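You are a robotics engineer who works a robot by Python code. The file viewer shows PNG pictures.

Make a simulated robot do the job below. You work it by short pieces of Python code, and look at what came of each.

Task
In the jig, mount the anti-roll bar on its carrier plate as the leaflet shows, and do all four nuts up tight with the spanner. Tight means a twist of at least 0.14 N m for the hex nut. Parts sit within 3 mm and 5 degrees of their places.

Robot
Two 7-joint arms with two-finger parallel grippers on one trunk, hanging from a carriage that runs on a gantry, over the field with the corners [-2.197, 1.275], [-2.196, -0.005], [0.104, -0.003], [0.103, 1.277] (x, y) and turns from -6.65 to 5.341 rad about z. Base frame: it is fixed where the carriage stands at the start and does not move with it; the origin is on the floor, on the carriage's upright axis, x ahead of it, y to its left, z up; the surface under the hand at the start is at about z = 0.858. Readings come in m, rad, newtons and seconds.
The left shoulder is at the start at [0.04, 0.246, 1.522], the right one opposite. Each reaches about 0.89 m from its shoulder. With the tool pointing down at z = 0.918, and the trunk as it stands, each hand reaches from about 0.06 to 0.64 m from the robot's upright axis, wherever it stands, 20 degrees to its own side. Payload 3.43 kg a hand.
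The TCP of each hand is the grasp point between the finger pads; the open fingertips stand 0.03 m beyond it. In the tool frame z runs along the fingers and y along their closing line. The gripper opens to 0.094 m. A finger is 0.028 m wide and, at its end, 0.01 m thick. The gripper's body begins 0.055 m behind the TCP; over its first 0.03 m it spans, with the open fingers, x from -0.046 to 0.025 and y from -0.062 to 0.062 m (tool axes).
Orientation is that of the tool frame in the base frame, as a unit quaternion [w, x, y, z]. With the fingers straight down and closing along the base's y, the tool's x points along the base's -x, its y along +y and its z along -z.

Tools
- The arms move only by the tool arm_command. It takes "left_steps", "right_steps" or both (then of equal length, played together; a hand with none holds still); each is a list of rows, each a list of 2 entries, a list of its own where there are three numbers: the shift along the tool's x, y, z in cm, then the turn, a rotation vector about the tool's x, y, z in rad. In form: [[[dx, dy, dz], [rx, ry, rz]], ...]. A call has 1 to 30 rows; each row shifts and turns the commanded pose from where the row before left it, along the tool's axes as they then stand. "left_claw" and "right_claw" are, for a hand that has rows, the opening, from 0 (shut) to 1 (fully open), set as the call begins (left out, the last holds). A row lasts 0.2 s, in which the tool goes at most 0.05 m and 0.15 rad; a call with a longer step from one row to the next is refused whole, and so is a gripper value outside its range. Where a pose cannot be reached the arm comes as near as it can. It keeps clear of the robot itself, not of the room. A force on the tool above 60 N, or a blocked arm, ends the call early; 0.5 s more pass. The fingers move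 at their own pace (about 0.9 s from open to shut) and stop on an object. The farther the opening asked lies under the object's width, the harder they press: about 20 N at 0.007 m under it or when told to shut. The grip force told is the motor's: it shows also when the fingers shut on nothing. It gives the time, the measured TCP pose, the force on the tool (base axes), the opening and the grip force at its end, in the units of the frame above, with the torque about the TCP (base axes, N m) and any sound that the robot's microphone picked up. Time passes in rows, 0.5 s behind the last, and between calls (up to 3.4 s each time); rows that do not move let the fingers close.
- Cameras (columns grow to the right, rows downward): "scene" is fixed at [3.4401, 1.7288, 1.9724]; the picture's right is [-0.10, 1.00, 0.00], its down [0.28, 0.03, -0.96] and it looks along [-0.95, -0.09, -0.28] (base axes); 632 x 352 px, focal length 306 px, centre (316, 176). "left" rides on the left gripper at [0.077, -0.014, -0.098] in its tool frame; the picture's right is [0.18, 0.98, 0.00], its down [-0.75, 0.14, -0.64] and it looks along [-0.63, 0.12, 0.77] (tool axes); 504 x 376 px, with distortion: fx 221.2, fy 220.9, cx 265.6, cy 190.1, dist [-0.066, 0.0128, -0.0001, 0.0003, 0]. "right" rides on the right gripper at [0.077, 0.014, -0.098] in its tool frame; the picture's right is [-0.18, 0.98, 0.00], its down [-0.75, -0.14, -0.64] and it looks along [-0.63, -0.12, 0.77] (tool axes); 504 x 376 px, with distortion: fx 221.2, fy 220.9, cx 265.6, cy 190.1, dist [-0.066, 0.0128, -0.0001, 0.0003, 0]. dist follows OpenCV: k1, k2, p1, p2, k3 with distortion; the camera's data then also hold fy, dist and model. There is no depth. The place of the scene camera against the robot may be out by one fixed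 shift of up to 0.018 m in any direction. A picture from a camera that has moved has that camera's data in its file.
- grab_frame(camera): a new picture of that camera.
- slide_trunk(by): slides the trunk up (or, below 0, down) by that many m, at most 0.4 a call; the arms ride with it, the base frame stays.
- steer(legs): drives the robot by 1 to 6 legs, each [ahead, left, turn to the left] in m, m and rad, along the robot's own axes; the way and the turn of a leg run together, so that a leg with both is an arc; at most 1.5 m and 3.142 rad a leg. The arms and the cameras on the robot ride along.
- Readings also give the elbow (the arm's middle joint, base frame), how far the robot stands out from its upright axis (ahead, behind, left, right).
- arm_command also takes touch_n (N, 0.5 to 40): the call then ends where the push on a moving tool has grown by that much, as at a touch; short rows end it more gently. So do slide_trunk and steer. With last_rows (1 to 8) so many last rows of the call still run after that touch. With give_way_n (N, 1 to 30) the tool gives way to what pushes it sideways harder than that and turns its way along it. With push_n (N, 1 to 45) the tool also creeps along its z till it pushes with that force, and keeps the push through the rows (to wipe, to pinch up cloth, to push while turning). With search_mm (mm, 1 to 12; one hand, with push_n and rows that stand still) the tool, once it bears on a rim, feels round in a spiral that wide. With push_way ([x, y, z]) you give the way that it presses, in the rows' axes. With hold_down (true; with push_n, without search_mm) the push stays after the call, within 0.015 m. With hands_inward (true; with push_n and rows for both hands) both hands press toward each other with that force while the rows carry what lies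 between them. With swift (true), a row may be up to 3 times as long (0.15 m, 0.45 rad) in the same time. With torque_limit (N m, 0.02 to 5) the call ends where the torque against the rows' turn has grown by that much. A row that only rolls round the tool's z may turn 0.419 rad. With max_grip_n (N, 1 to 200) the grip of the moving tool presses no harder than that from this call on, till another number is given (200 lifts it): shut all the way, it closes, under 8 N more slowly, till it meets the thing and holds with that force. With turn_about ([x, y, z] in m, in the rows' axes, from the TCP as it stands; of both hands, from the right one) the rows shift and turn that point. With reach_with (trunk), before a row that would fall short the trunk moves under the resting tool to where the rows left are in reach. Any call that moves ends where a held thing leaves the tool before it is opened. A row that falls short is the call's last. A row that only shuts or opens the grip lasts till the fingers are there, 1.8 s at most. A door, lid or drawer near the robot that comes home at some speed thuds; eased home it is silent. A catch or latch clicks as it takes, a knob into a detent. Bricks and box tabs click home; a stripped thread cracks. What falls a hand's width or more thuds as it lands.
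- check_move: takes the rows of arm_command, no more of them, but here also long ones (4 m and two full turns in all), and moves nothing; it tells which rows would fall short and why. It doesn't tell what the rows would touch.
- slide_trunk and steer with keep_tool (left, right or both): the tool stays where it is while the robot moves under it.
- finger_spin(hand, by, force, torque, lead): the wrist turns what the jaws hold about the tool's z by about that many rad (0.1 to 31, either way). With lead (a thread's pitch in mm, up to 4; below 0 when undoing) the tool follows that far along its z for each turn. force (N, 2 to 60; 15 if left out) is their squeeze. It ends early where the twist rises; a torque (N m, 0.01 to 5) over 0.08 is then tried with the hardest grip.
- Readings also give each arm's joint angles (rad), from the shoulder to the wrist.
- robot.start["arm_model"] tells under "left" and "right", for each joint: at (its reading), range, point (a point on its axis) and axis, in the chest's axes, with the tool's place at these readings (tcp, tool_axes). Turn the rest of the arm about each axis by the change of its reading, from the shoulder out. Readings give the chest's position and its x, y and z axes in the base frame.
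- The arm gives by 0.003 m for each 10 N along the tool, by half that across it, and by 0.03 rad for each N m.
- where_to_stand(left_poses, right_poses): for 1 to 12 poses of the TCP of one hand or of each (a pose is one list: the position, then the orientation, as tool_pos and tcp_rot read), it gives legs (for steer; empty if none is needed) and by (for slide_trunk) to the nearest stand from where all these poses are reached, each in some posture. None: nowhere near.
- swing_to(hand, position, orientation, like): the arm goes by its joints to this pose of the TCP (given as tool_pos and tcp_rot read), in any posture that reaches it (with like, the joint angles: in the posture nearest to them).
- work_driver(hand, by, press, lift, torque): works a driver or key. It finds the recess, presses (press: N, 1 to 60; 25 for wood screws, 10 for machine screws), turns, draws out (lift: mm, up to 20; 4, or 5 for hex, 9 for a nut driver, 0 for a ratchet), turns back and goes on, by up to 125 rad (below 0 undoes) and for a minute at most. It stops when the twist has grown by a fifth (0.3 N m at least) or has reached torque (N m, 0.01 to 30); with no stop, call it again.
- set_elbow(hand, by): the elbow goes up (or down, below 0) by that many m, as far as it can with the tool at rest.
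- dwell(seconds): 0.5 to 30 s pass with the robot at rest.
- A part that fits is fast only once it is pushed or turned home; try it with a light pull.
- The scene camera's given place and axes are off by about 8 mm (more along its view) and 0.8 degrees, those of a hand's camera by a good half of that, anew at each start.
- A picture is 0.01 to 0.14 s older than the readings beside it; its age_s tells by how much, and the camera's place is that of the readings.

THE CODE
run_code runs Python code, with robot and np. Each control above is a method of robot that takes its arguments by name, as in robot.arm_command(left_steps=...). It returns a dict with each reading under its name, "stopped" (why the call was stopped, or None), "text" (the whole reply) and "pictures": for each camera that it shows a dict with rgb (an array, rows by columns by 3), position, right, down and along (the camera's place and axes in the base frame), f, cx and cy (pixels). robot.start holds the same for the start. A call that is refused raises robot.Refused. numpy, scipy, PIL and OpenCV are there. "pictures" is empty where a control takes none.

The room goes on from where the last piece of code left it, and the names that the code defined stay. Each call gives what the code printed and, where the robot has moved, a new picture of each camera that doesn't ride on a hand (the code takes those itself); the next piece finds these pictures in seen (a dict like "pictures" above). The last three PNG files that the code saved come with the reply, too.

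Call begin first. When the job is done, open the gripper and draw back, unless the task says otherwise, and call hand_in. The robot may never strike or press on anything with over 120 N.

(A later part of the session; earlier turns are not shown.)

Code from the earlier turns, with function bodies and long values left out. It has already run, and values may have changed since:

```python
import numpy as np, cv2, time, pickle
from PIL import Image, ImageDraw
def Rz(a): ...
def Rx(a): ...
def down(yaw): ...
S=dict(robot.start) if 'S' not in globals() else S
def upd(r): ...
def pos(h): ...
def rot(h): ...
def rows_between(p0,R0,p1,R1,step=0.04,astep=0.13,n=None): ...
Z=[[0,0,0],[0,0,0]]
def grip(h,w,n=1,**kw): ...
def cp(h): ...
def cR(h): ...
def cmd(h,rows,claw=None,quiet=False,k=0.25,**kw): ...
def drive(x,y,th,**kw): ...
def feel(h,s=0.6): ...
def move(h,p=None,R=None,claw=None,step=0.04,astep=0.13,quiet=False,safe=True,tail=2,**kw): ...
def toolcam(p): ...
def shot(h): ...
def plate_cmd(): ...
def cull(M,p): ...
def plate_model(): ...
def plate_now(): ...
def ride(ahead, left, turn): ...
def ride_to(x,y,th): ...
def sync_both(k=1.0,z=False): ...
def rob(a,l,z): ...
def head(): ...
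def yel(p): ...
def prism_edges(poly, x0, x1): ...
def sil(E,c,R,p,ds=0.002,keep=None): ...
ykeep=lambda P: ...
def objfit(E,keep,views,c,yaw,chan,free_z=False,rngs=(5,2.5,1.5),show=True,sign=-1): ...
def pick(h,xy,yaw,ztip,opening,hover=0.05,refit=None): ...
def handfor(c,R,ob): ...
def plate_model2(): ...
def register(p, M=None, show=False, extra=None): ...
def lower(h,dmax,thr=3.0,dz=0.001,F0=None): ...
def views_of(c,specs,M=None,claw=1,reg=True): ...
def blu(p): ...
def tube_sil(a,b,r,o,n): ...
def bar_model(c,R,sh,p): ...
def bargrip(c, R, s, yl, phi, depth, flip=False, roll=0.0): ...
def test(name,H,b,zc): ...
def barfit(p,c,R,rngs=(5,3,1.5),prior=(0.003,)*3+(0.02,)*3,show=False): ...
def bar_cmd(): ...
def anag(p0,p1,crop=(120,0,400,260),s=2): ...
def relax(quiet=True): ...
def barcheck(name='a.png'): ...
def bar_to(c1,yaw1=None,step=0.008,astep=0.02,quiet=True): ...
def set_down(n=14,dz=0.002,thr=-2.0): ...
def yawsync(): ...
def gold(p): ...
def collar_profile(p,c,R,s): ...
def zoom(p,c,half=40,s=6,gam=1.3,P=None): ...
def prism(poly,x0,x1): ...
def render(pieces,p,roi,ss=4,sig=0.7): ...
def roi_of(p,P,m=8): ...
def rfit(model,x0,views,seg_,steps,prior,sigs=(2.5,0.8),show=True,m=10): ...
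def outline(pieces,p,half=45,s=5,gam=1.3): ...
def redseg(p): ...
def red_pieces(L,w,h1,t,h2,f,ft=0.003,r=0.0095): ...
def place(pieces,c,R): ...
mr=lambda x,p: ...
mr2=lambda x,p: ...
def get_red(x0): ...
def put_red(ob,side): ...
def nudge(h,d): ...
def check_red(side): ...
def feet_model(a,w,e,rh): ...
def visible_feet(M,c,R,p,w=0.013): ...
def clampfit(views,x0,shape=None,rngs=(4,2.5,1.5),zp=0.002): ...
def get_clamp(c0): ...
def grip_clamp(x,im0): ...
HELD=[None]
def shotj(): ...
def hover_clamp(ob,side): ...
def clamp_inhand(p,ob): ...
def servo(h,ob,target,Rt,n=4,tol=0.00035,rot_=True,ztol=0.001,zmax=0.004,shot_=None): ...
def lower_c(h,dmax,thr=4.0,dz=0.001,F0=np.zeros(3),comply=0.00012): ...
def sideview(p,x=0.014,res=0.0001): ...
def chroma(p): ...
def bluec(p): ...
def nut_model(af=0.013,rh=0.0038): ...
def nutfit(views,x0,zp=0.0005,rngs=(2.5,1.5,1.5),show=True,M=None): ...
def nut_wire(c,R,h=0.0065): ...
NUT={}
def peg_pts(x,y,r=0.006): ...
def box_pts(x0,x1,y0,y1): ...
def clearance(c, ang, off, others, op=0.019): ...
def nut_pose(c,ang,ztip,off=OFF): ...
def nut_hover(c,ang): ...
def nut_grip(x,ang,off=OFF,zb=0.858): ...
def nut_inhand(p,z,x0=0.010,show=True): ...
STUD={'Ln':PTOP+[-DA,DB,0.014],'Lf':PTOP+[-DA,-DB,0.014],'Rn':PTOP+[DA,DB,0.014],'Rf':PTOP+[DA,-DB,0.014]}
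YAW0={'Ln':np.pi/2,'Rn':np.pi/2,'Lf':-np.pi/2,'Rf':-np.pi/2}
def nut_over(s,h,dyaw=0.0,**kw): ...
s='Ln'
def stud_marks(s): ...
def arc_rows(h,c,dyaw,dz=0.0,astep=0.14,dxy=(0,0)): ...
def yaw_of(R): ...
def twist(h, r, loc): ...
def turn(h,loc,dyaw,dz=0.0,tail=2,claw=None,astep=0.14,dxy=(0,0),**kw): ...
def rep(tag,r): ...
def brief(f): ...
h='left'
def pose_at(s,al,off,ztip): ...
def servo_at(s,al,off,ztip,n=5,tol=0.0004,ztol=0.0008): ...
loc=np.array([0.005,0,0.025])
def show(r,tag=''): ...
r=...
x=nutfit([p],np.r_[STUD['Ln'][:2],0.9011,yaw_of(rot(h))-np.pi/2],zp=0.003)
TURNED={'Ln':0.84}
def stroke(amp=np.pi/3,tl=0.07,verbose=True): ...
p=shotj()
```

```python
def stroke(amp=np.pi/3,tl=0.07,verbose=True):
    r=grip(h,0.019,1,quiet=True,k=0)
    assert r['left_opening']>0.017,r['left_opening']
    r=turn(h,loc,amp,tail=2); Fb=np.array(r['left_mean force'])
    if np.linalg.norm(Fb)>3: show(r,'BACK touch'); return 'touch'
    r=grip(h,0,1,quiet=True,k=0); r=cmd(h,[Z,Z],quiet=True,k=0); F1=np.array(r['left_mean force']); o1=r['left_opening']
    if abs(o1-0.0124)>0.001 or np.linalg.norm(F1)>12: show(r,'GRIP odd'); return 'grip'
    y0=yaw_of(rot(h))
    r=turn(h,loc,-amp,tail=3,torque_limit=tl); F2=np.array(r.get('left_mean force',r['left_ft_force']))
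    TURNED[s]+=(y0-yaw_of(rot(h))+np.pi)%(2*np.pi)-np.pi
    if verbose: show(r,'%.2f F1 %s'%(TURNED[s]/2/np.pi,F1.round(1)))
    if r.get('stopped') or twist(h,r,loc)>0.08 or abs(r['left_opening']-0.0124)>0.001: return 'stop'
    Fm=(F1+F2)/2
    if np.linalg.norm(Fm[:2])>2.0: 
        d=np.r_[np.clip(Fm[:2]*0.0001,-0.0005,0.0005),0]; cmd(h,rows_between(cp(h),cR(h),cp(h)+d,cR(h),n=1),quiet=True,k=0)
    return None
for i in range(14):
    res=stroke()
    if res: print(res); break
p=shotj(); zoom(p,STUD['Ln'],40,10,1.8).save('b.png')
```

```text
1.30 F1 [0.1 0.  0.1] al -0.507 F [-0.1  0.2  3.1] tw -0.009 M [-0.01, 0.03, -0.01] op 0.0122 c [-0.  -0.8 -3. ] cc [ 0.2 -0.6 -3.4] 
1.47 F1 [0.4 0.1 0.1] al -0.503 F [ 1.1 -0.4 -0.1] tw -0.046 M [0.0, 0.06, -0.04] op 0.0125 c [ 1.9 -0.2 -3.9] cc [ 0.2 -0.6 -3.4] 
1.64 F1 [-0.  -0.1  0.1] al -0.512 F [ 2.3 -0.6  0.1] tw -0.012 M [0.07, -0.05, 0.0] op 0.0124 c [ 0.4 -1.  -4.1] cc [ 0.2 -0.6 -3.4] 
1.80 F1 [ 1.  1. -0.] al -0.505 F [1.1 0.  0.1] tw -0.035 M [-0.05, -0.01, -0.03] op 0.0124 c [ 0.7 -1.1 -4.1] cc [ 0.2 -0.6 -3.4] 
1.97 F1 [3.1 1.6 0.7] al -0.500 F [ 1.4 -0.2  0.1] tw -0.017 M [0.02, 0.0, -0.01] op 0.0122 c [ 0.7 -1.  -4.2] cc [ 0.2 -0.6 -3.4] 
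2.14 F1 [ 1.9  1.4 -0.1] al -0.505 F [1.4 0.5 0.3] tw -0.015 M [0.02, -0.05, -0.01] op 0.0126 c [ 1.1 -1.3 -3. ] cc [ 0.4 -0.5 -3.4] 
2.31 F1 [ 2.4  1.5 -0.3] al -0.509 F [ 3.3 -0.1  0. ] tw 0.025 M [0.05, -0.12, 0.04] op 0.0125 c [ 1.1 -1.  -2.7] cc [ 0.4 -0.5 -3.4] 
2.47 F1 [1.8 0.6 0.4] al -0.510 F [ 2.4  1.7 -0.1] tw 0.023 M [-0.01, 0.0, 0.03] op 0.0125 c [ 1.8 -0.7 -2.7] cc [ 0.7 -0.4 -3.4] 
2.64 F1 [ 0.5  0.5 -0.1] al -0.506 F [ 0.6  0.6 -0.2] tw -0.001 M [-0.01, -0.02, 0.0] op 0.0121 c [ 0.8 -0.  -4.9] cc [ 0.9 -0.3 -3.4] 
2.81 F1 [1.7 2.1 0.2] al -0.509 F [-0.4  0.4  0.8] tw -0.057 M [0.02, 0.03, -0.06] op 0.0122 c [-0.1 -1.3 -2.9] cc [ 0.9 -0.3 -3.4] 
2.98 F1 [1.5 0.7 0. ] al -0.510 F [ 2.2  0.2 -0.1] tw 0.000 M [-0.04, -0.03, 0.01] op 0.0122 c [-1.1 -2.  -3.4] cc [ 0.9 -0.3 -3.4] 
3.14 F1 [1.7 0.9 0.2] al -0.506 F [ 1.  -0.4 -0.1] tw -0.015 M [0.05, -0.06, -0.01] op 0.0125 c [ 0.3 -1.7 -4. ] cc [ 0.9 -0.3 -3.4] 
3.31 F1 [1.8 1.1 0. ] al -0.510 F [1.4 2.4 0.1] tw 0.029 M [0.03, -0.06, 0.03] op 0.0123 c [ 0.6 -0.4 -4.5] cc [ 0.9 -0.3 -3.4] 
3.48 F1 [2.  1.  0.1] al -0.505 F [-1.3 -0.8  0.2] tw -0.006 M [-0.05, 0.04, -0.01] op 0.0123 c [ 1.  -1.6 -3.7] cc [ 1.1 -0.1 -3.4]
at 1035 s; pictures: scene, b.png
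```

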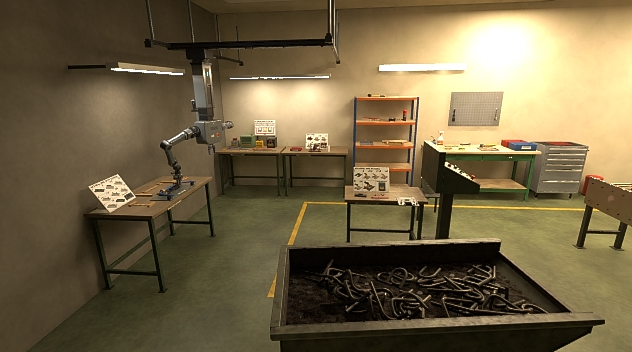

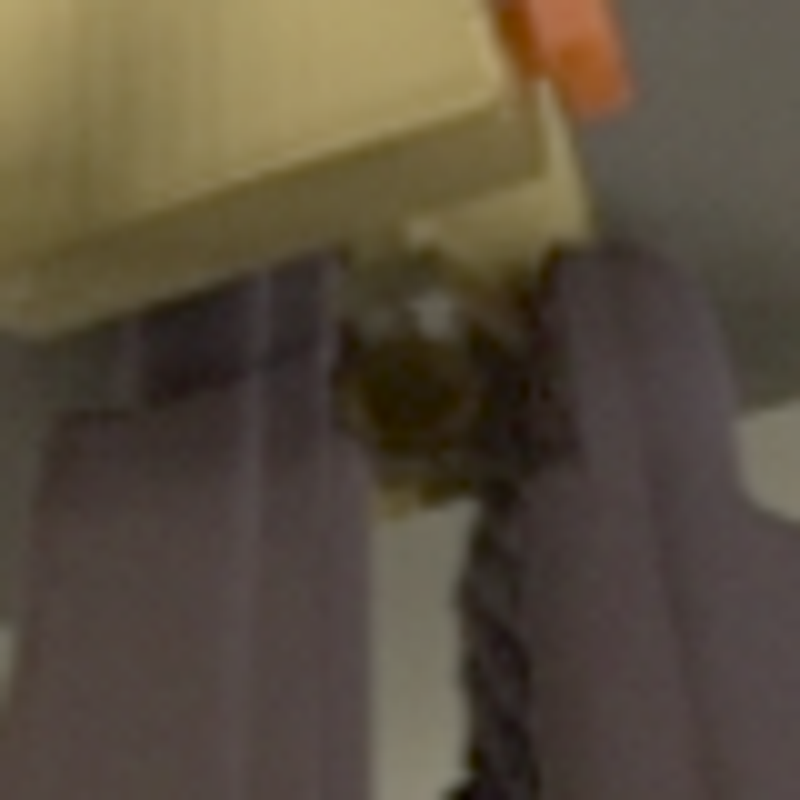

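```python
for i in range(14):
    res=stroke()
    if res: print(res); break
print(S['text'][:600])
p=shotj(); zoom(p,STUD['Ln'],40,10,1.8).save('b.png')
```

```text
3.65 F1 [2.  1.3 0.1] al -0.505 F [ 1.8 -1.4  0. ] tw -0.001 M [-0.05, 0.0, 0.01] op 0.0126 c [ 1.4 -0.4 -4.8] cc [ 1.1 -0.1 -3.4] 
3.81 F1 [ 1.6  2.3 -0. ] al -0.507 F [2.7 2.6 0. ] tw 0.024 M [0.09, 0.0, 0.03] op 0.0124 c [ 0.8 -0.6 -4. ] cc [ 1.1 -0.1 -3.4] 
3.98 F1 [ 0.7  0.4 -0.1] al -0.507 F [0.8 1.9 0.3] tw -0.029 M [0.06, -0.04, -0.03] op 0.0122 c [ 0.6 -0.6 -3.2] cc [ 1.3  0.1 -3.4] 
4.15 F1 [-0.2 -0.1  0.2] al -0.505 F [ 0.1 -0.4 -0. ] tw -0.022 M [0.04, 0.01, -0.02] op 0.0124 c [ 0.5 -0.9 -2.8] cc [ 1.3  0.1 -3.4] 
4.31 F1 [0.8 0.9 0.2] al -0.505 F [-0.8 -0.6 -0.1] tw 0.012 M [0.02, 0.01, 0.01] op 0.0125 c [ 0.5 -1.3 -4.7] cc [ 1.3  0.1 -3.4] 
4.48 F1 [1.8 1.1 0.1] al -0.500 F [0.9 1.3 0.1] tw 0.019 M [0.04, -0.02, 0.02] op 0.0123 c [ 1.2 -1.9 -4. ] cc [ 1.3  0.1 -3.4] 
4.65 F1 [1.2 0.4 0.1] al -0.510 F [-1.1  1.9 -0. ] tw -0.001 M [0.07, 0.04, -0.01] op 0.0123 c [ 1.1 -1.2 -3.3] cc [ 1.3  0.1 -3.4] 
4.82 F1 [ 0.  -0.1  0.2] al -0.507 F [-1.5  0.5 -0.1] tw 0.028 M [-0.03, 0.04, 0.02] op 0.0125 c [ 1.4 -2.3 -3.8] cc [ 1.3  0.1 -3.4] 
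  (off by 0.0041 m 0.566 rad)
Traceback (most recent call last):
  File "code120", line 2, in <module>
    res=stroke()
  File "code119", line 9, in stroke
    r=turn(h,loc,-amp,tail=3,torque_limit=tl); F2=np.array(r.get('left_mean force',r['left_ft_force']))
TypeError: brief() takes 1 positional argument but 2 were given
at 1098 s; pictures: scene
```

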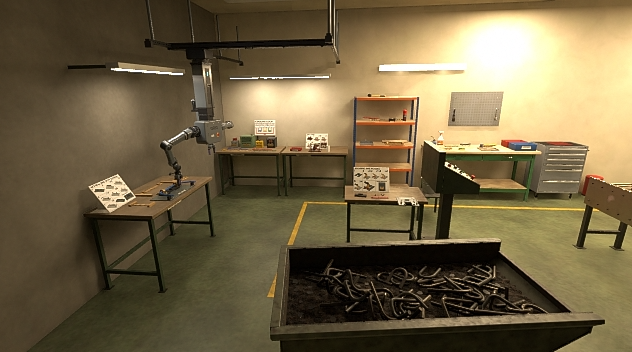

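```python
disf=brief
def brief(h,r):
    print('  ',h,'pos',r.get(h+'_tool_pos'),'F',r.get(h+'_mean force',r.get(h+'_ft_force')),'M',r.get(h+'_moment'),'op',r.get(h+'_opening'),'| stopped:',r.get('stopped'))
print(S['text'][:900])
for i in range(4):
    r=upd(robot.dwell(seconds=0.5)); show(r)
```

```text
time: 1098.2
left_tool_pos: [0.2227, -0.2195, 0.9193]
left_tcp_rot: [-0.002, 0.727, -0.687, 0.002]
left_ft_force: [1.4, 1.2, 0.3]
left_moment: [0.02, 0.0, 0.0]
left_opening: 0.0125
left_grip_force: 20.1
left_joint angles: [0.613, 1.306, -1.744, 1.97, -0.539, -0.574, -0.92]
left_elbow: [0.4265, -0.1788, 1.3999]
right_tool_pos: [-0.5606, -0.1451, 1.1308]
right_tcp_rot: [0.002, -0.621, 0.784, -0.002]
right_ft_force: [0.3, 0.7, 0.2]
right_moment: [0.0, 0.0, -0.01]
right_opening: 0.0939
right_grip_force: 0.1
right_joint angles: [1.751, 1.485, -2.142, 2.229, -1.244, -0.218, -0.873]
right_elbow: [-0.6873, 0.0938, 1.4906]
left joints allow a turn about the tool's z of: [2.094, -4.014]
trunk travel left (down, up): [-0.651, 0.13]
robot x, y, heading: [-0.1007, 0.0481, -1.812]
stands out: [0.402, 0.094, 0.637, 0.654]
chest position: [-0.1011, 0.0508, 1.4991]
chest axes: [[-0.2331, -0.9725, -0.0001
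 al 0.055 F [0.6 0.5 0. ] tw -0.023 M [0.01, 0.02, -0.02] op 0.0125 c [ 0.2 -0.8 -4.5] cc [ 0.2 -0.8 -4.5] 
 al 0.055 F [ 0.   0.  -0.2] tw -0.000 M [-0.02, -0.01, 0.0] op 0.0125 c [ 0.2 -0.8 -4.5] cc [ 0.2 -0.8 -4.5] 
 al 0.055 F [-0.   0.  -0.4] tw -0.020 M [0.02, -0.01, -0.02] op 0.0125 c [ 0.2 -0.8 -4.5] cc [ 0.2 -0.8 -4.5] 
 al 0.055 F [-0.1  0.2 -0.1] tw -0.020 M [0.03, 0.01, -0.02] op 0.0125 c [ 0.2 -0.8 -4.5] cc [ 0.2 -0.8 -4.5]
at 1100 s; pictures: scene
```

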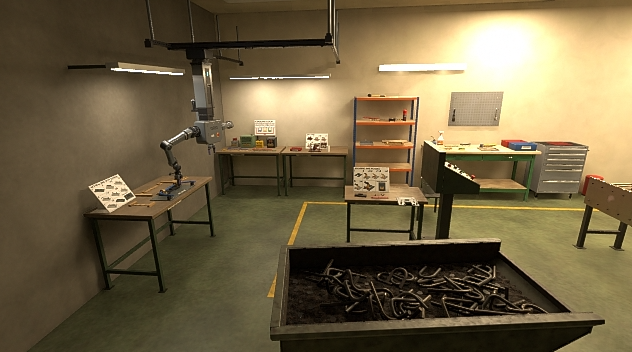

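```python
print(S.get('stopped'))
for i in range(4):
    r=turn(h,loc,-0.1,tail=3); show(r)
    if twist(h,r,loc)>0.08 or abs(r['left_opening']-0.0124)>0.001: break
```

```text
None
 al -0.045 F [0.4 0.1 0.3] tw 0.058 M [-0.03, -0.02, 0.06] op 0.0125 c [ 0.2 -0.8 -4.5] cc [ 0.2 -0.8 -4.5] 
 al -0.143 F [ 0.7 -0.   0.1] tw 0.097 M [0.01, 0.02, 0.1] op 0.0125 c [-0.  -0.4 -4. ] cc [ 0.2 -0.8 -4.5]
at 1102 s; pictures: scene
```

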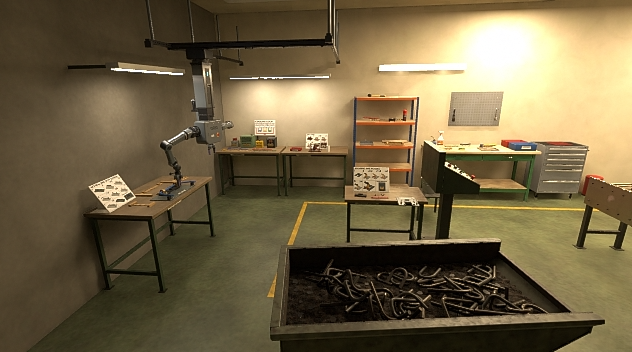

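```python
tw=[twist(h,upd(robot.dwell(seconds=0.5)),loc) for i in range(4)]; print(np.round(tw,3))
r=turn(h,loc,0.05,tail=2); show(r)
r=grip(h,0.019,1,quiet=True,k=0); show(r)
move(h,cp(h)+[0,0,0.02],cR(h),quiet=True,step=0.01,safe=False)
p=shotj(); x=nutfit([p],np.r_[STUD['Ln'][:2],0.895,-0.1],zp=0.003); print(x)
zoom(p,STUD['Ln'],40,10,1.6).save('a.png');zoom(p,STUD['Ln'],40,10,1.6,nut_wire(x[:3],Rz(x[3]))).save('b.png')
```

```text
[0.036 0.057 0.057 0.039]
 al -0.099 F [-0.1  0.3  0.5] tw -0.099 M [0.03, -0.03, -0.1] op 0.0125 c [ 0.  -0.4 -4. ] cc [ 0.2 -0.8 -4.5] 
 al -0.098 F [-0.1  0.1  0.2] tw 0.020 M [0.04, -0.01, 0.02] op 0.0194 c [ 0.1 -0.3 -4.1] cc [ 0.2 -0.8 -4.5] 
fit [ 0.2233 -0.227   0.9017 -0.0928] n [40] med 0.17
[ 0.2233 -0.227   0.9017 -0.0928]
at 1107 s; pictures: scene, a.png, b.png
```

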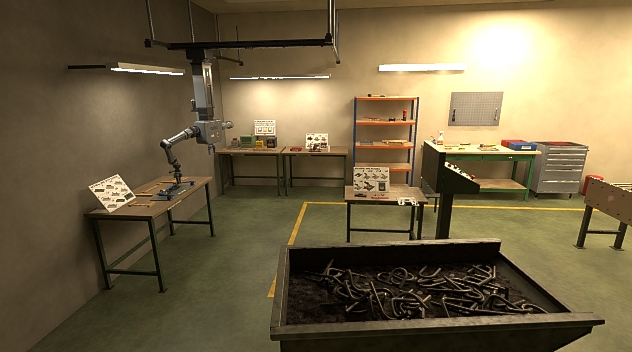

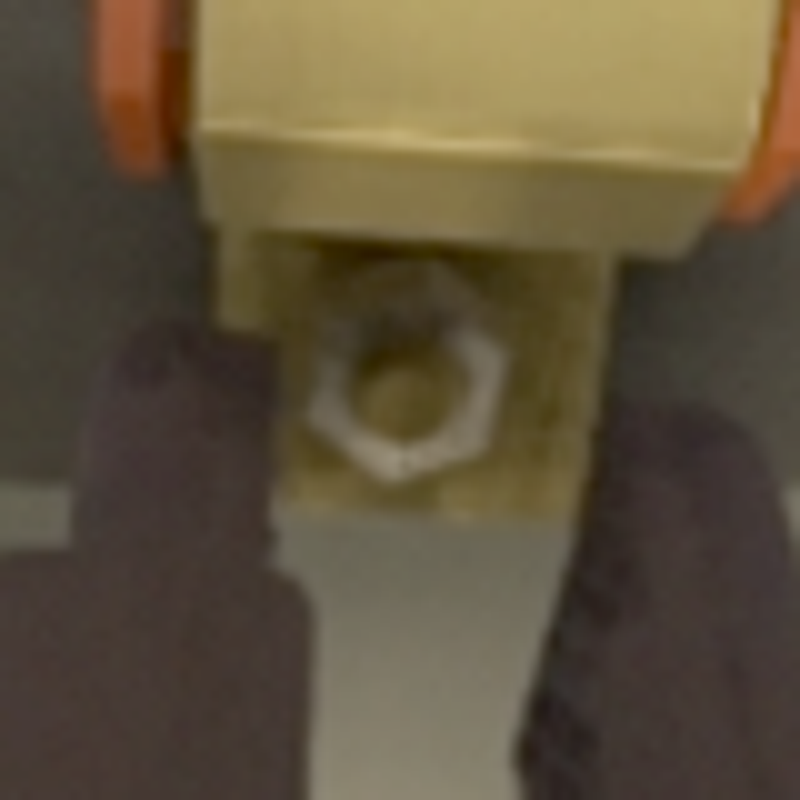

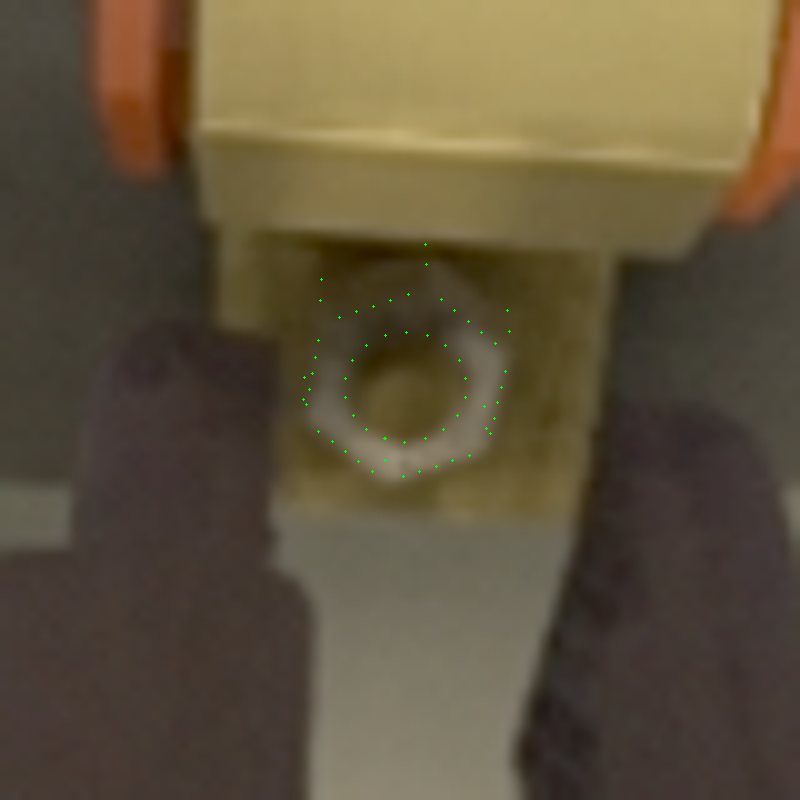

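```python
NUTYAW={'Ln':-0.093}
print(NUT)
for off in (0.003,0.005,0.007):
    for k in range(6):
        ang=NUT[1][3]+np.pi/2+k*np.pi/3 if len(NUT[1])>3 else 0
        print(off,round(np.degrees(ang)%360),round(1000*clearance(NUT[1],ang,off,[NUT[3]]),1),end=' | ')
    print()
move(h,cp(h)+[0,0,0.06],cR(h),quiet=True)
print(pos(h))
```

```text
{1: array([-0.0831, -0.3613,  0.864 ,  0.5754]), 2: array([-0.0899, -0.3953,  0.8641, -0.1435]), 3: array([-0.1242, -0.3811,  0.864 ,  0.4306])}
0.003 123 0.0 | 0.003 183 0.0 | 0.003 243 0.0 | 0.003 303 1.6 | 0.003 3 0.0 | 0.003 63 0.0 | 
0.005 123 0.0 | 0.005 183 0.0 | 0.005 243 0.0 | 0.005 303 3.6 | 0.005 3 0.0 | 0.005 63 0.0 | 
0.007 123 0.0 | 0.007 183 0.0 | 0.007 243 0.0 | 0.007 303 5.5 | 0.007 3 1.3 | 0.007 63 0.0 | 
[ 0.2223 -0.2217  1.0008]
at 1108 s; pictures: scene
```

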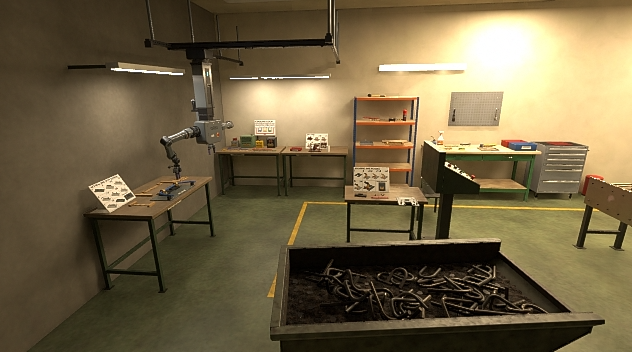

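```python
OFF=0.0055; nut_pose.__defaults__=(OFF,); nut_grip.__defaults__=(OFF,0.858)
ang=np.radians(303)
p_,R_=nut_pose(NUT[1],ang,0.97); move(h,p_,R_,quiet=True)
x=nut_hover(NUT[1],ang); print(x, np.degrees(x[3]+np.pi/2))
p=shot('left'); Image.fromarray(p['rgb']).resize((1008,752)).save('b.png')
```

```text
trim (array([1. , 0.3, 0.7]), array([ 0.4, -2.5, -1.7]))
fit [-0.0835 -0.3615  0.8643  3.7169] n [48] med 0.13
[0.974, 0.401, -1.747, 1.421, -1.061, -0.476, 0.183]
[-0.0835 -0.3615  0.8643  3.7169] 302.9599980008799
at 1112 s; pictures: scene, a.png, b.png
```

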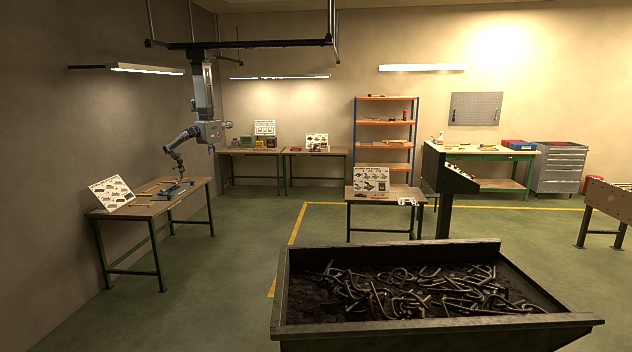

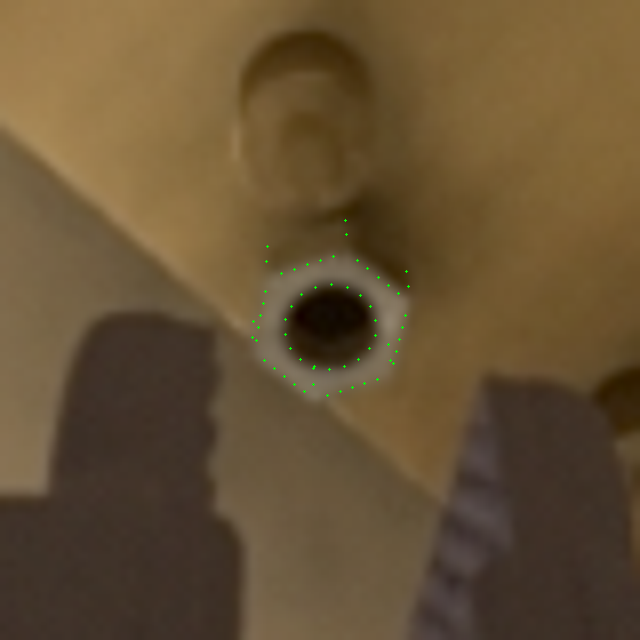

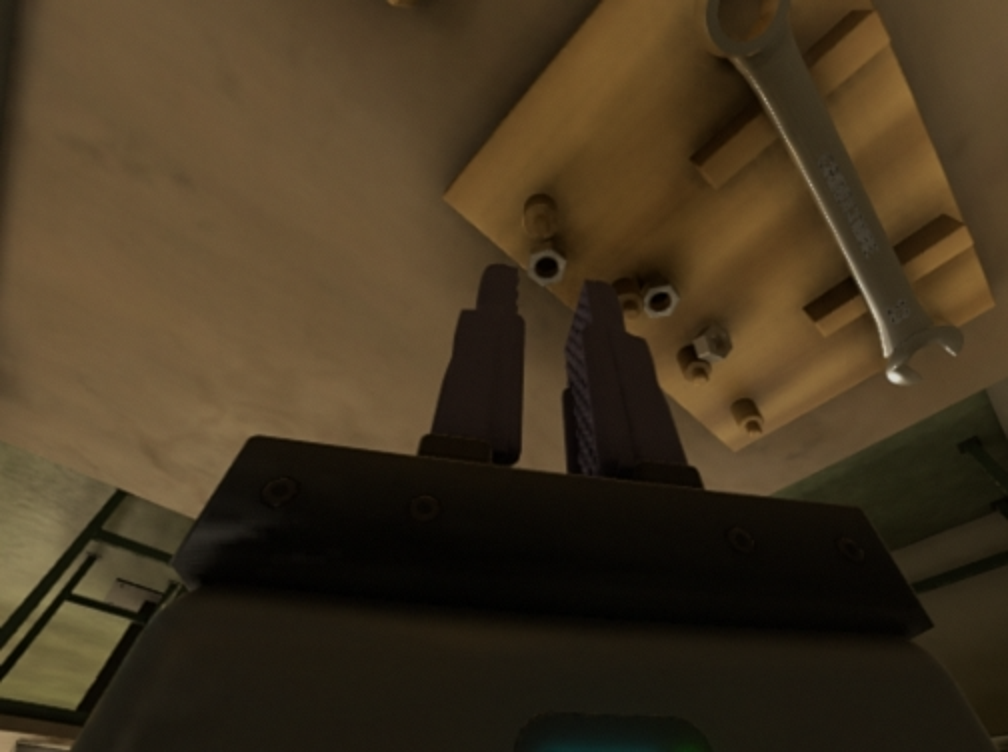

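```python
pb,y,zc=nut_grip(x,ang); print(y,zc,S['left_opening'],pos(h))
print('nut in tool',pb['eR'].T@(y[:3]-pb['ep']))
move(h,cp(h)+[0,0,0.04],cR(h),step=0.01,quiet=True,safe=False)
pc=shot('left'); print(S['left_opening'])
zoom(pb,y[:3],40,8,1.4,nut_wire(y[:3],Rz(y[3]))).save('a.png'); Image.fromarray(pc['rgb']).resize((1008,752)).save('b.png')
```

```text
nut in tool [ 5.12 -1.18 34.4 ] dyaw 0.010
nut in tool [ 6.    0.86 35.34] dyaw 0.004
nut in tool [ 5.94  0.83 35.39] dyaw 0.012
lowered 8 steps; z 0.8877 F [0.41 0.61 2.95]
   left pos [-0.087, -0.356, 0.8878] F [-0.13, 0.1, 0.07] M [0.01, 0.02, -0.01] op 0.0125 | stopped: None
[ 0.   -0.1   0.19]
fit [-0.0849 -0.3624  0.8643  3.5953] n [19] med 0.21
[-0.0849 -0.3624  0.8643  3.5953] 0.8877 0.0125 [-0.087  -0.356   0.8878]
nut in tool [0.0061 0.0005 0.0237]
0.0125
at 1129 s; pictures: scene, a.png, b.png
```

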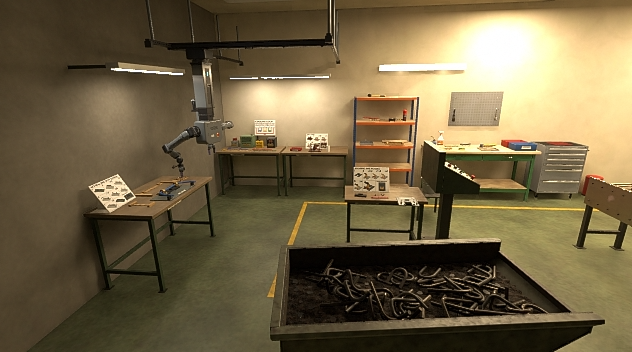

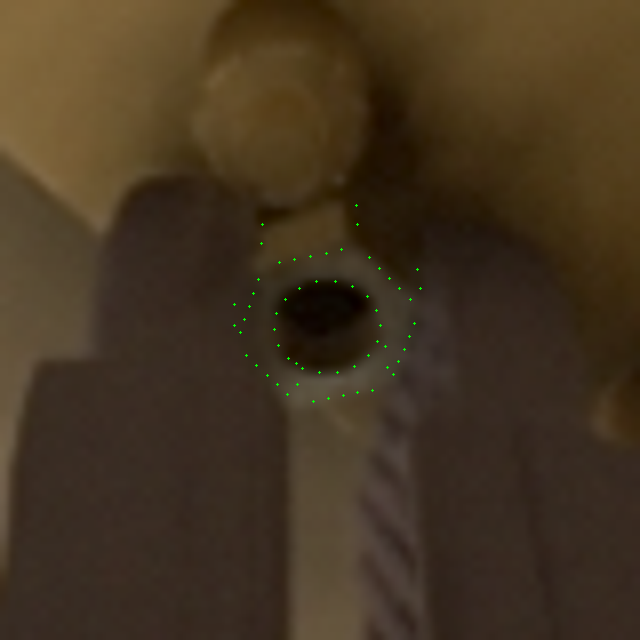

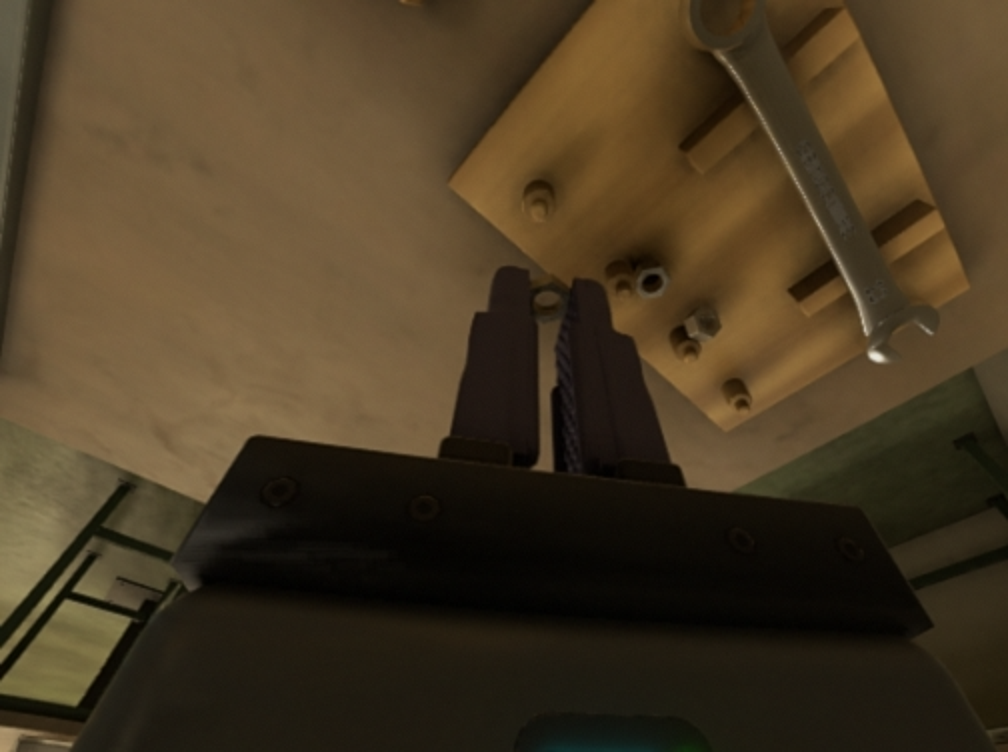

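```python
s='Rn'
move(h,np.r_[cp(h)[:2],1.0],cR(h),quiet=True)
NB=(np.array([0.006,0.0,0.0302]),Rx(np.pi))
R_=down(YAW0[s]+0.52); move(h,np.r_[STUD[s][:2],1.0]-0.006*R_[:,0],R_,quiet=True); print(S['left_joint angles'])
pc=shot('left'); t,Rn_=nut_inhand(pc,0.0237,x0=0.006); print(t)
q=toolcam(pc); zoom(q,t,30,12,1.4,nut_wire(t,Rn_)).save('a.png')
nut_over(s,0.03,0.52)
pc=shot('left'); t2,Rn_=nut_inhand(pc,0.0237,x0=0.006); print(t2)
q=toolcam(pc); zoom(q,t2,30,12,1.4,nut_wire(t2,Rn_)).save('b.png')
```

```text
[0.85, 1.791, -1.955, 1.73, -0.469, 0.005, -0.909]
fit [0.006  0.0005] n [18] med 0.24
[0.006  0.0005 0.0237]
fit [0.0061 0.0005] n [19] med 0.26
[0.0061 0.0005 0.0237]
at 1135 s; pictures: scene, a.png, b.png
```

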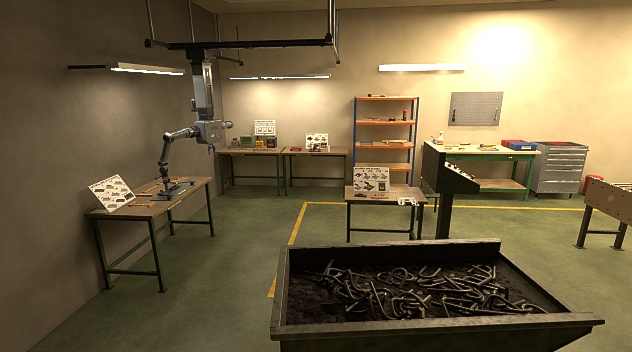

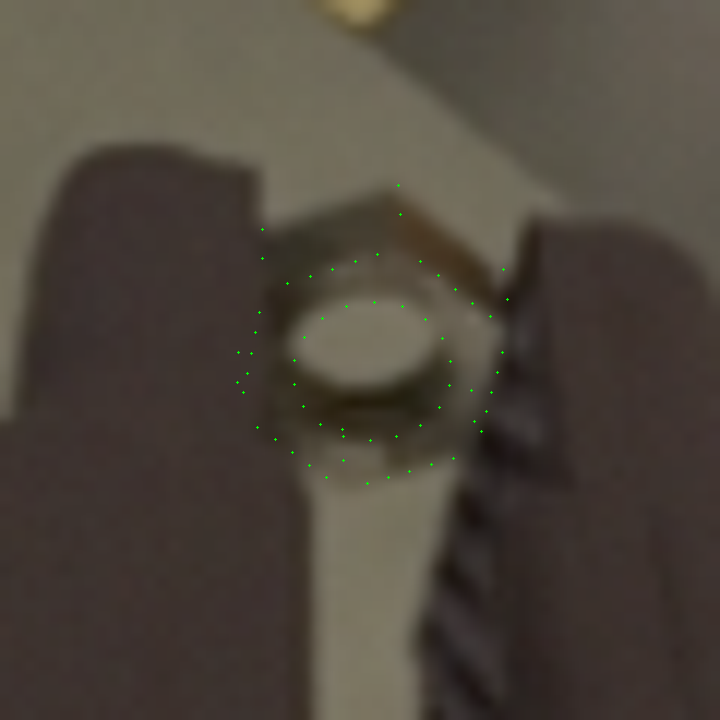

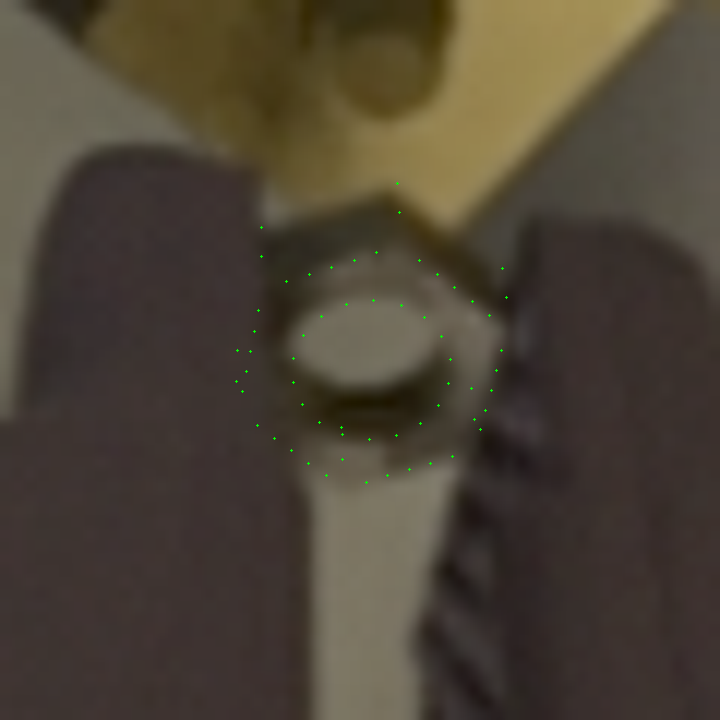

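```python
NB=(np.array([0.0060,0.0002,0.0302]),Rx(np.pi)); HELD[0]=[nut_wire(np.array([0.006,0.0002,0.0237]),Rn_)]
move(h,np.r_[cp(h)[:2],1.0],cR(h),quiet=True)
disf(drive)
```

```text
--- drive (x, y, th, **kw)
range + NULL 2 call get_iter to L5 =>i; S 'robot x, y, heading' binary_subscr unpack_sequence =>x0, y0; =>t0; np hypot + NULL|self x, x0 - y, y0 - call 0.01 bool(<) to L2 abs + NULL th, t0 - call 0.05 bool(<) to L2 pop_top to L6 drive_to + NULL x, y th build_tuple build_map kw dict_merge call_function_ex =>r; r to L3 to L1 r get + NULL|self 'stopped' call to_bool to L4 to L1 pop_top to L6 end_for pop_top ('left', 'right') get_iter to L8 =>h; sync + NULL h call pop_top to L7 end_for pop_top None
at 1136 s; pictures: scene
```

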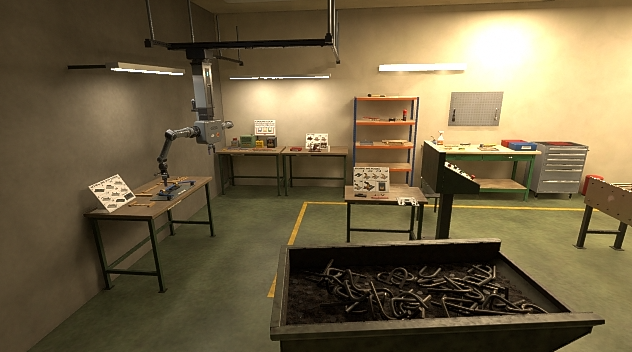

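```python
move(h,cp(h)+[-0.19,0,0],cR(h),quiet=True)
drive(0.09,0.048,-1.81); print(S['robot x, y, heading'],pos(h))
nut_over(s,0.08,0.52); nut_over(s,0.019,0.52); print(S['left_joint angles'])
Rt=down(YAW0[s]+0.52)
ob=(NB[0],np.eye(3))
p,d=servo(h,ob,STUD[s]+[0,0,0.015],Rt,n=4,tol=0.0006)
zoom(p,STUD[s],40,10,1.4,stud_marks(s)).save('a.png')
```

```text
base [0.0943, 0.0532, -1.808]
[0.0943, 0.0532, -1.808] [ 0.4821 -0.2176  0.9978]
[0.728, 1.487, -1.878, 1.988, -0.464, -0.438, -0.578]
servo d [-2.69 -1.23 -2.62] w [ 1.  -2.4  4.6] reg [-1.1 -0.1 -0.8 -2.1  0.1  6.2] F [-0.1 -0.2 -1.3]
servo d [-0.17  0.47 -1.81] w [ 1.  -1.6  4.4] reg [-0.7  0.3 -1.  -1.   0.1  6. ] F [-0.1  0.   0. ]
servo d [-0.04  0.39 -0.82] w [ 1.2 -1.7  4.3] reg [-0.8  0.6 -0.8 -0.8 -0.3  4.9] F [ 0.2 -0.4  0.1]
at 1142 s; pictures: scene, a.png
```

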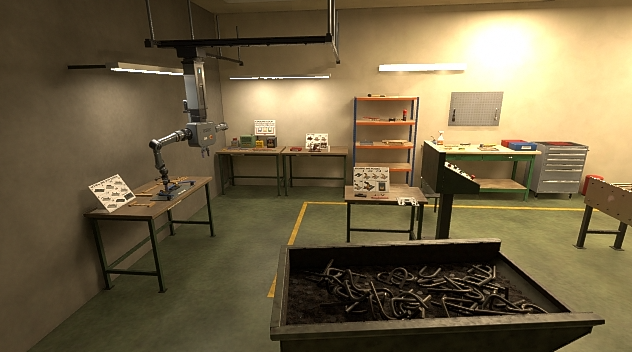

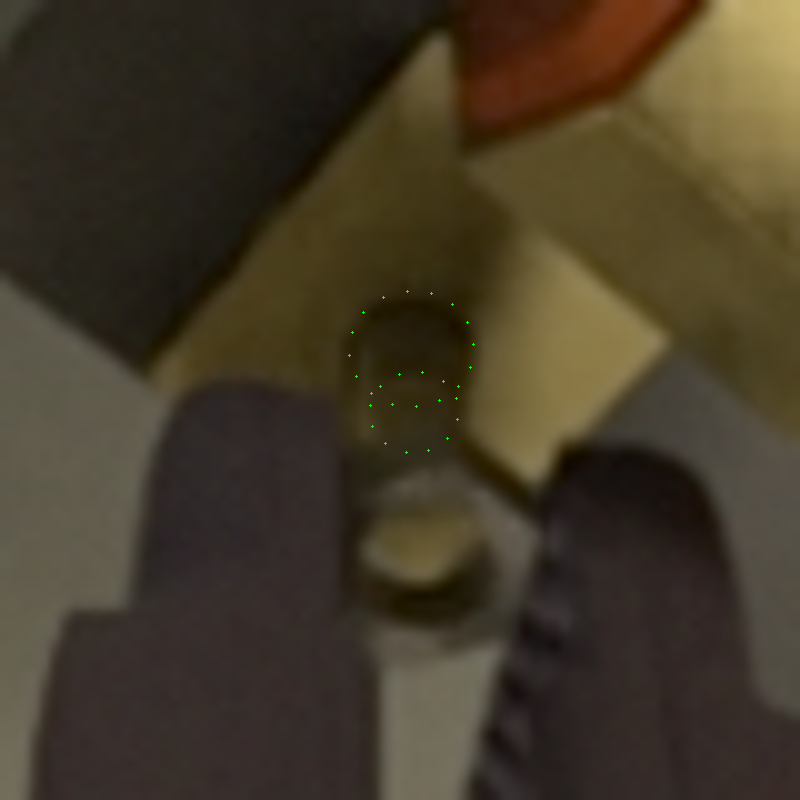

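```python
def nut_on(s,al=0.52):
    Rt=down(YAW0[s]+al); ob=(NB[0],np.eye(3))
    move(h,cp(h)+[0,0,-0.011],cR(h),step=0.004,quiet=True,safe=False,k=0)
    p,d=servo(h,ob,STUD[s]+[0,0,0.002],Rt,n=6,tol=0.00035)
    F0=feel(h); adj=np.zeros(3)
    for i in range(12):
        r=nudge(h,np.array([0,0,-0.0008])+adj); F=np.array(r['left_mean force'])-F0
        adj=np.r_[F[:2]*(np.abs(F[:2])>1.0)*0.00012,0]
        p=shotj(); c=p['gp']+p['gR']@NB[0]
        print(i,F.round(1),np.round((c-STUD[s])*1000,2),r['left_opening'])
        if F[2]>3 or c[2]<STUD[s][2]-0.0055: break
    zoom(p,STUD[s],40,10,1.6).save('a.png')
    return p
p=nut_on(s)
```

```text
servo d [ 0.44  0.97 -4.2 ] w [ 1.2 -1.6  3.8] reg [-1.4  0.7 -0.4 -0.6  0.9  4.2] F [-0.9  0.2 -0.3]
servo d [ 0.67 -0.16 -1.19] w [ 1.4 -0.8  4. ] reg [-1.8  0.5 -1.3 -0.3  1.   3.8] F [-0.3  0.   0.2]
servo d [-0.46 -0.26 -1.12] w [ 1.4 -1.7  3.8] reg [-1.3  1.4  0.  -1.   1.6  4.2] F [ 0.1  0.  -0. ]
servo d [ 0.69 -0.04  0.5 ] w [ 1.3 -1.3  4.1] reg [-1.5  0.1 -1.2 -1.   1.1  5.8] F [ 0.1  0.5 -0.1]
servo d [-0.46 -0.15  0.56] w [ 2.5 -1.   4.1] reg [-1.4  0.6 -0.6 -0.3  1.   5.5] F [ 0.2  0.2 -0.1]
servo d [-0.38 -0.17  0.56] w [ 2.4 -1.2  4.1] reg [-1.4  0.6 -0.6 -0.4  0.8  5.4] F [0.2 0.3 0.2]
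0 [-0.4 -0.  -0.2] [0.41 0.15 1.44] 0.0125
1 [ 0.  -0.1 -0.2] [0.3  0.22 0.44] 0.0125
2 [-0.4 -0.2 -0.1] [ 0.51  0.04 -1.29] 0.0125
3 [-0.5 -0.1 -1.1] [ 0.2   0.   -2.63] 0.0125
4 [-0.7 -0.3 -1.3] [ 0.2  -0.01 -2.68] 0.0125
5 [-0.8  0.2 -1. ] [ 0.19 -0.02 -2.68] 0.0125
6 [-0.8  1.4  3.2] [ 0.17 -0.01 -2.66] 0.0125
at 1155 s; pictures: scene, a.png
```

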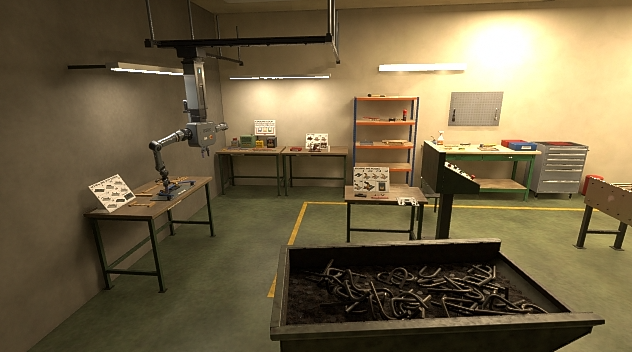

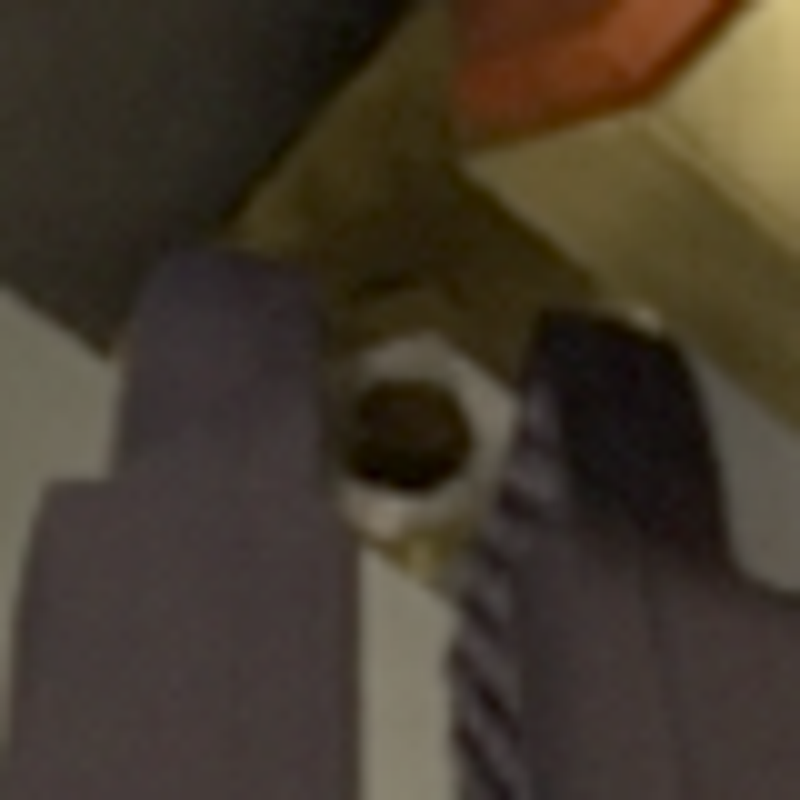

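```python
def first_turn():
    global loc
    loc=np.array([NB[0][0],0.0,0.025]); TURNED[s]=0
    for i in range(7):
        r=turn(h,loc,-np.pi/3/7,dz=-0.00002,tail=3); show(r); TURNED[s]+=np.pi/21
        F=np.array(r['left_mean force'])
        if np.linalg.norm(F)>12 or abs(r['left_opening']-0.0124)>0.001 or twist(h,r,loc)>0.09: return False
        if np.linalg.norm(F[:2])>3: nudge(h,np.r_[F[:2]*0.0001,0])
    up=0
    for i in range(7):
        r=nudge(h,(0,0,0.0007)); up+=0.0007; print('pull',r['left_mean force'],pos(h))
        if r['left_mean force'][2]<-3: break
    ok=r['left_mean force'][2]<-3
    r=nudge(h,(0,0,-0.001)); print(r['left_mean force'])
    return ok
print(first_turn())
```

```text
al 0.364 F [-0.9  1.1  3.4] tw -0.027 M [-0.01, 0.03, -0.03] op 0.0125 c [-1.   1.   0.8] cc [-0.9  0.1 -1.6] 
 al 0.218 F [-0.9  1.7  6.5] tw 0.033 M [0.0, 0.02, 0.03] op 0.0125 c [-1.4  1.3  1.6] cc [-0.9  0.1 -1.6] 
 al 0.069 F [-0.3  1.2  3.2] tw 0.001 M [-0.03, 0.03, 0.0] op 0.0125 c [-0.6  0.1  2.1] cc [-0.9  0.1 -1.6] 
 al -0.083 F [-0.8  1.2  3.4] tw 0.005 M [0.03, 0.0, 0.0] op 0.0125 c [-0.5  0.4  0.9] cc [-0.9  0.1 -1.6] 
 al -0.234 F [0.4 0.1 2.9] tw 0.048 M [-0.01, 0.05, 0.05] op 0.0125 c [0.6 0.6 0.7] cc [-0.9  0.1 -1.7] 
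 al -0.380 F [0.6 0.1 6.5] tw 0.017 M [0.0, 0.03, 0.02] op 0.0125 c [-1.2 -0.6  1.4] cc [-0.9  0.1 -1.7] 
 al -0.530 F [0.9 0.2 5.9] tw 0.026 M [0.03, -0.04, 0.03] op 0.0125 c [-1.3  0.2  1.5] cc [-0.9  0.1 -1.7] 
pull [0.75, 0.42, 3.06] [ 0.4862 -0.2181  0.9253]
pull [0.83, -0.11, 3.42] [ 0.4862 -0.2181  0.9253]
pull [1.86, -0.43, -0.45] [ 0.4862 -0.2181  0.9253]
pull [0.76, -0.23, -3.65] [ 0.4862 -0.2182  0.9253]
[0.45, -0.24, -3.27]
True
at 1167 s; pictures: scene
```

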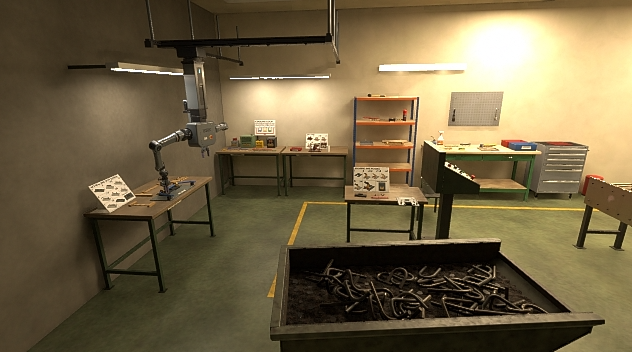

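```python
def regrip_low(al):
    HELD[0]=None
    r=grip(h,0.019,1,quiet=True,k=0); F0=feel(h)
    p=shotj(); zt=(p['gp']+p['gR']@[0,0,0.03])[2]
    lower_c(h,max(0.001,zt-0.8925),2.0,dz=0.0015,F0=F0,comply=0)
    servo_at(s,al,loc[0],0.8908,tol=0.0005)
def run_down(n=20):
    for i in range(n):
        res=stroke(verbose=False)
        if res: show(S,'%s %.2f'%(res,TURNED[s]/2/np.pi)); print(S['text'][-250:]); return res
    show(S,'%.2f'%(TURNED[s]/2/np.pi))
loc=np.array([0.0055,0,0.025])
regrip_low(-0.52)
print(run_down(18))
p=shotj(); zoom(p,STUD[s],40,10,1.8).save('b.png')
```

```text
lowered 3 steps; z 0.9213 F [-0.09 -0.16  0.18]
servo d [-0.33  0.16 -0.42] w [ 1.1 -4.  13.7] reg [-1.5  0.4  0.4 -0.  -0.3  4.5] F [-0.  -0.3  0.2]
servo d [-0.41  0.17 -0.38] w [ 1.3 -3.5  5.7] reg [-1.1 -0.3 -0.  -0.2 -0.5  3.9] F [-0.   0.6  0.1]
  (off by 0.0065 m 0.006 rad)
3.17 al -0.519 F [ 2.9 -1.  -0.1] tw 0.023 M [0.0, -0.02, 0.04] op 0.0126 c [ 0.9  4.4 -1.3] cc [-2.   5.6 -2.3] 
None
at 1308 s; pictures: scene, b.png
```

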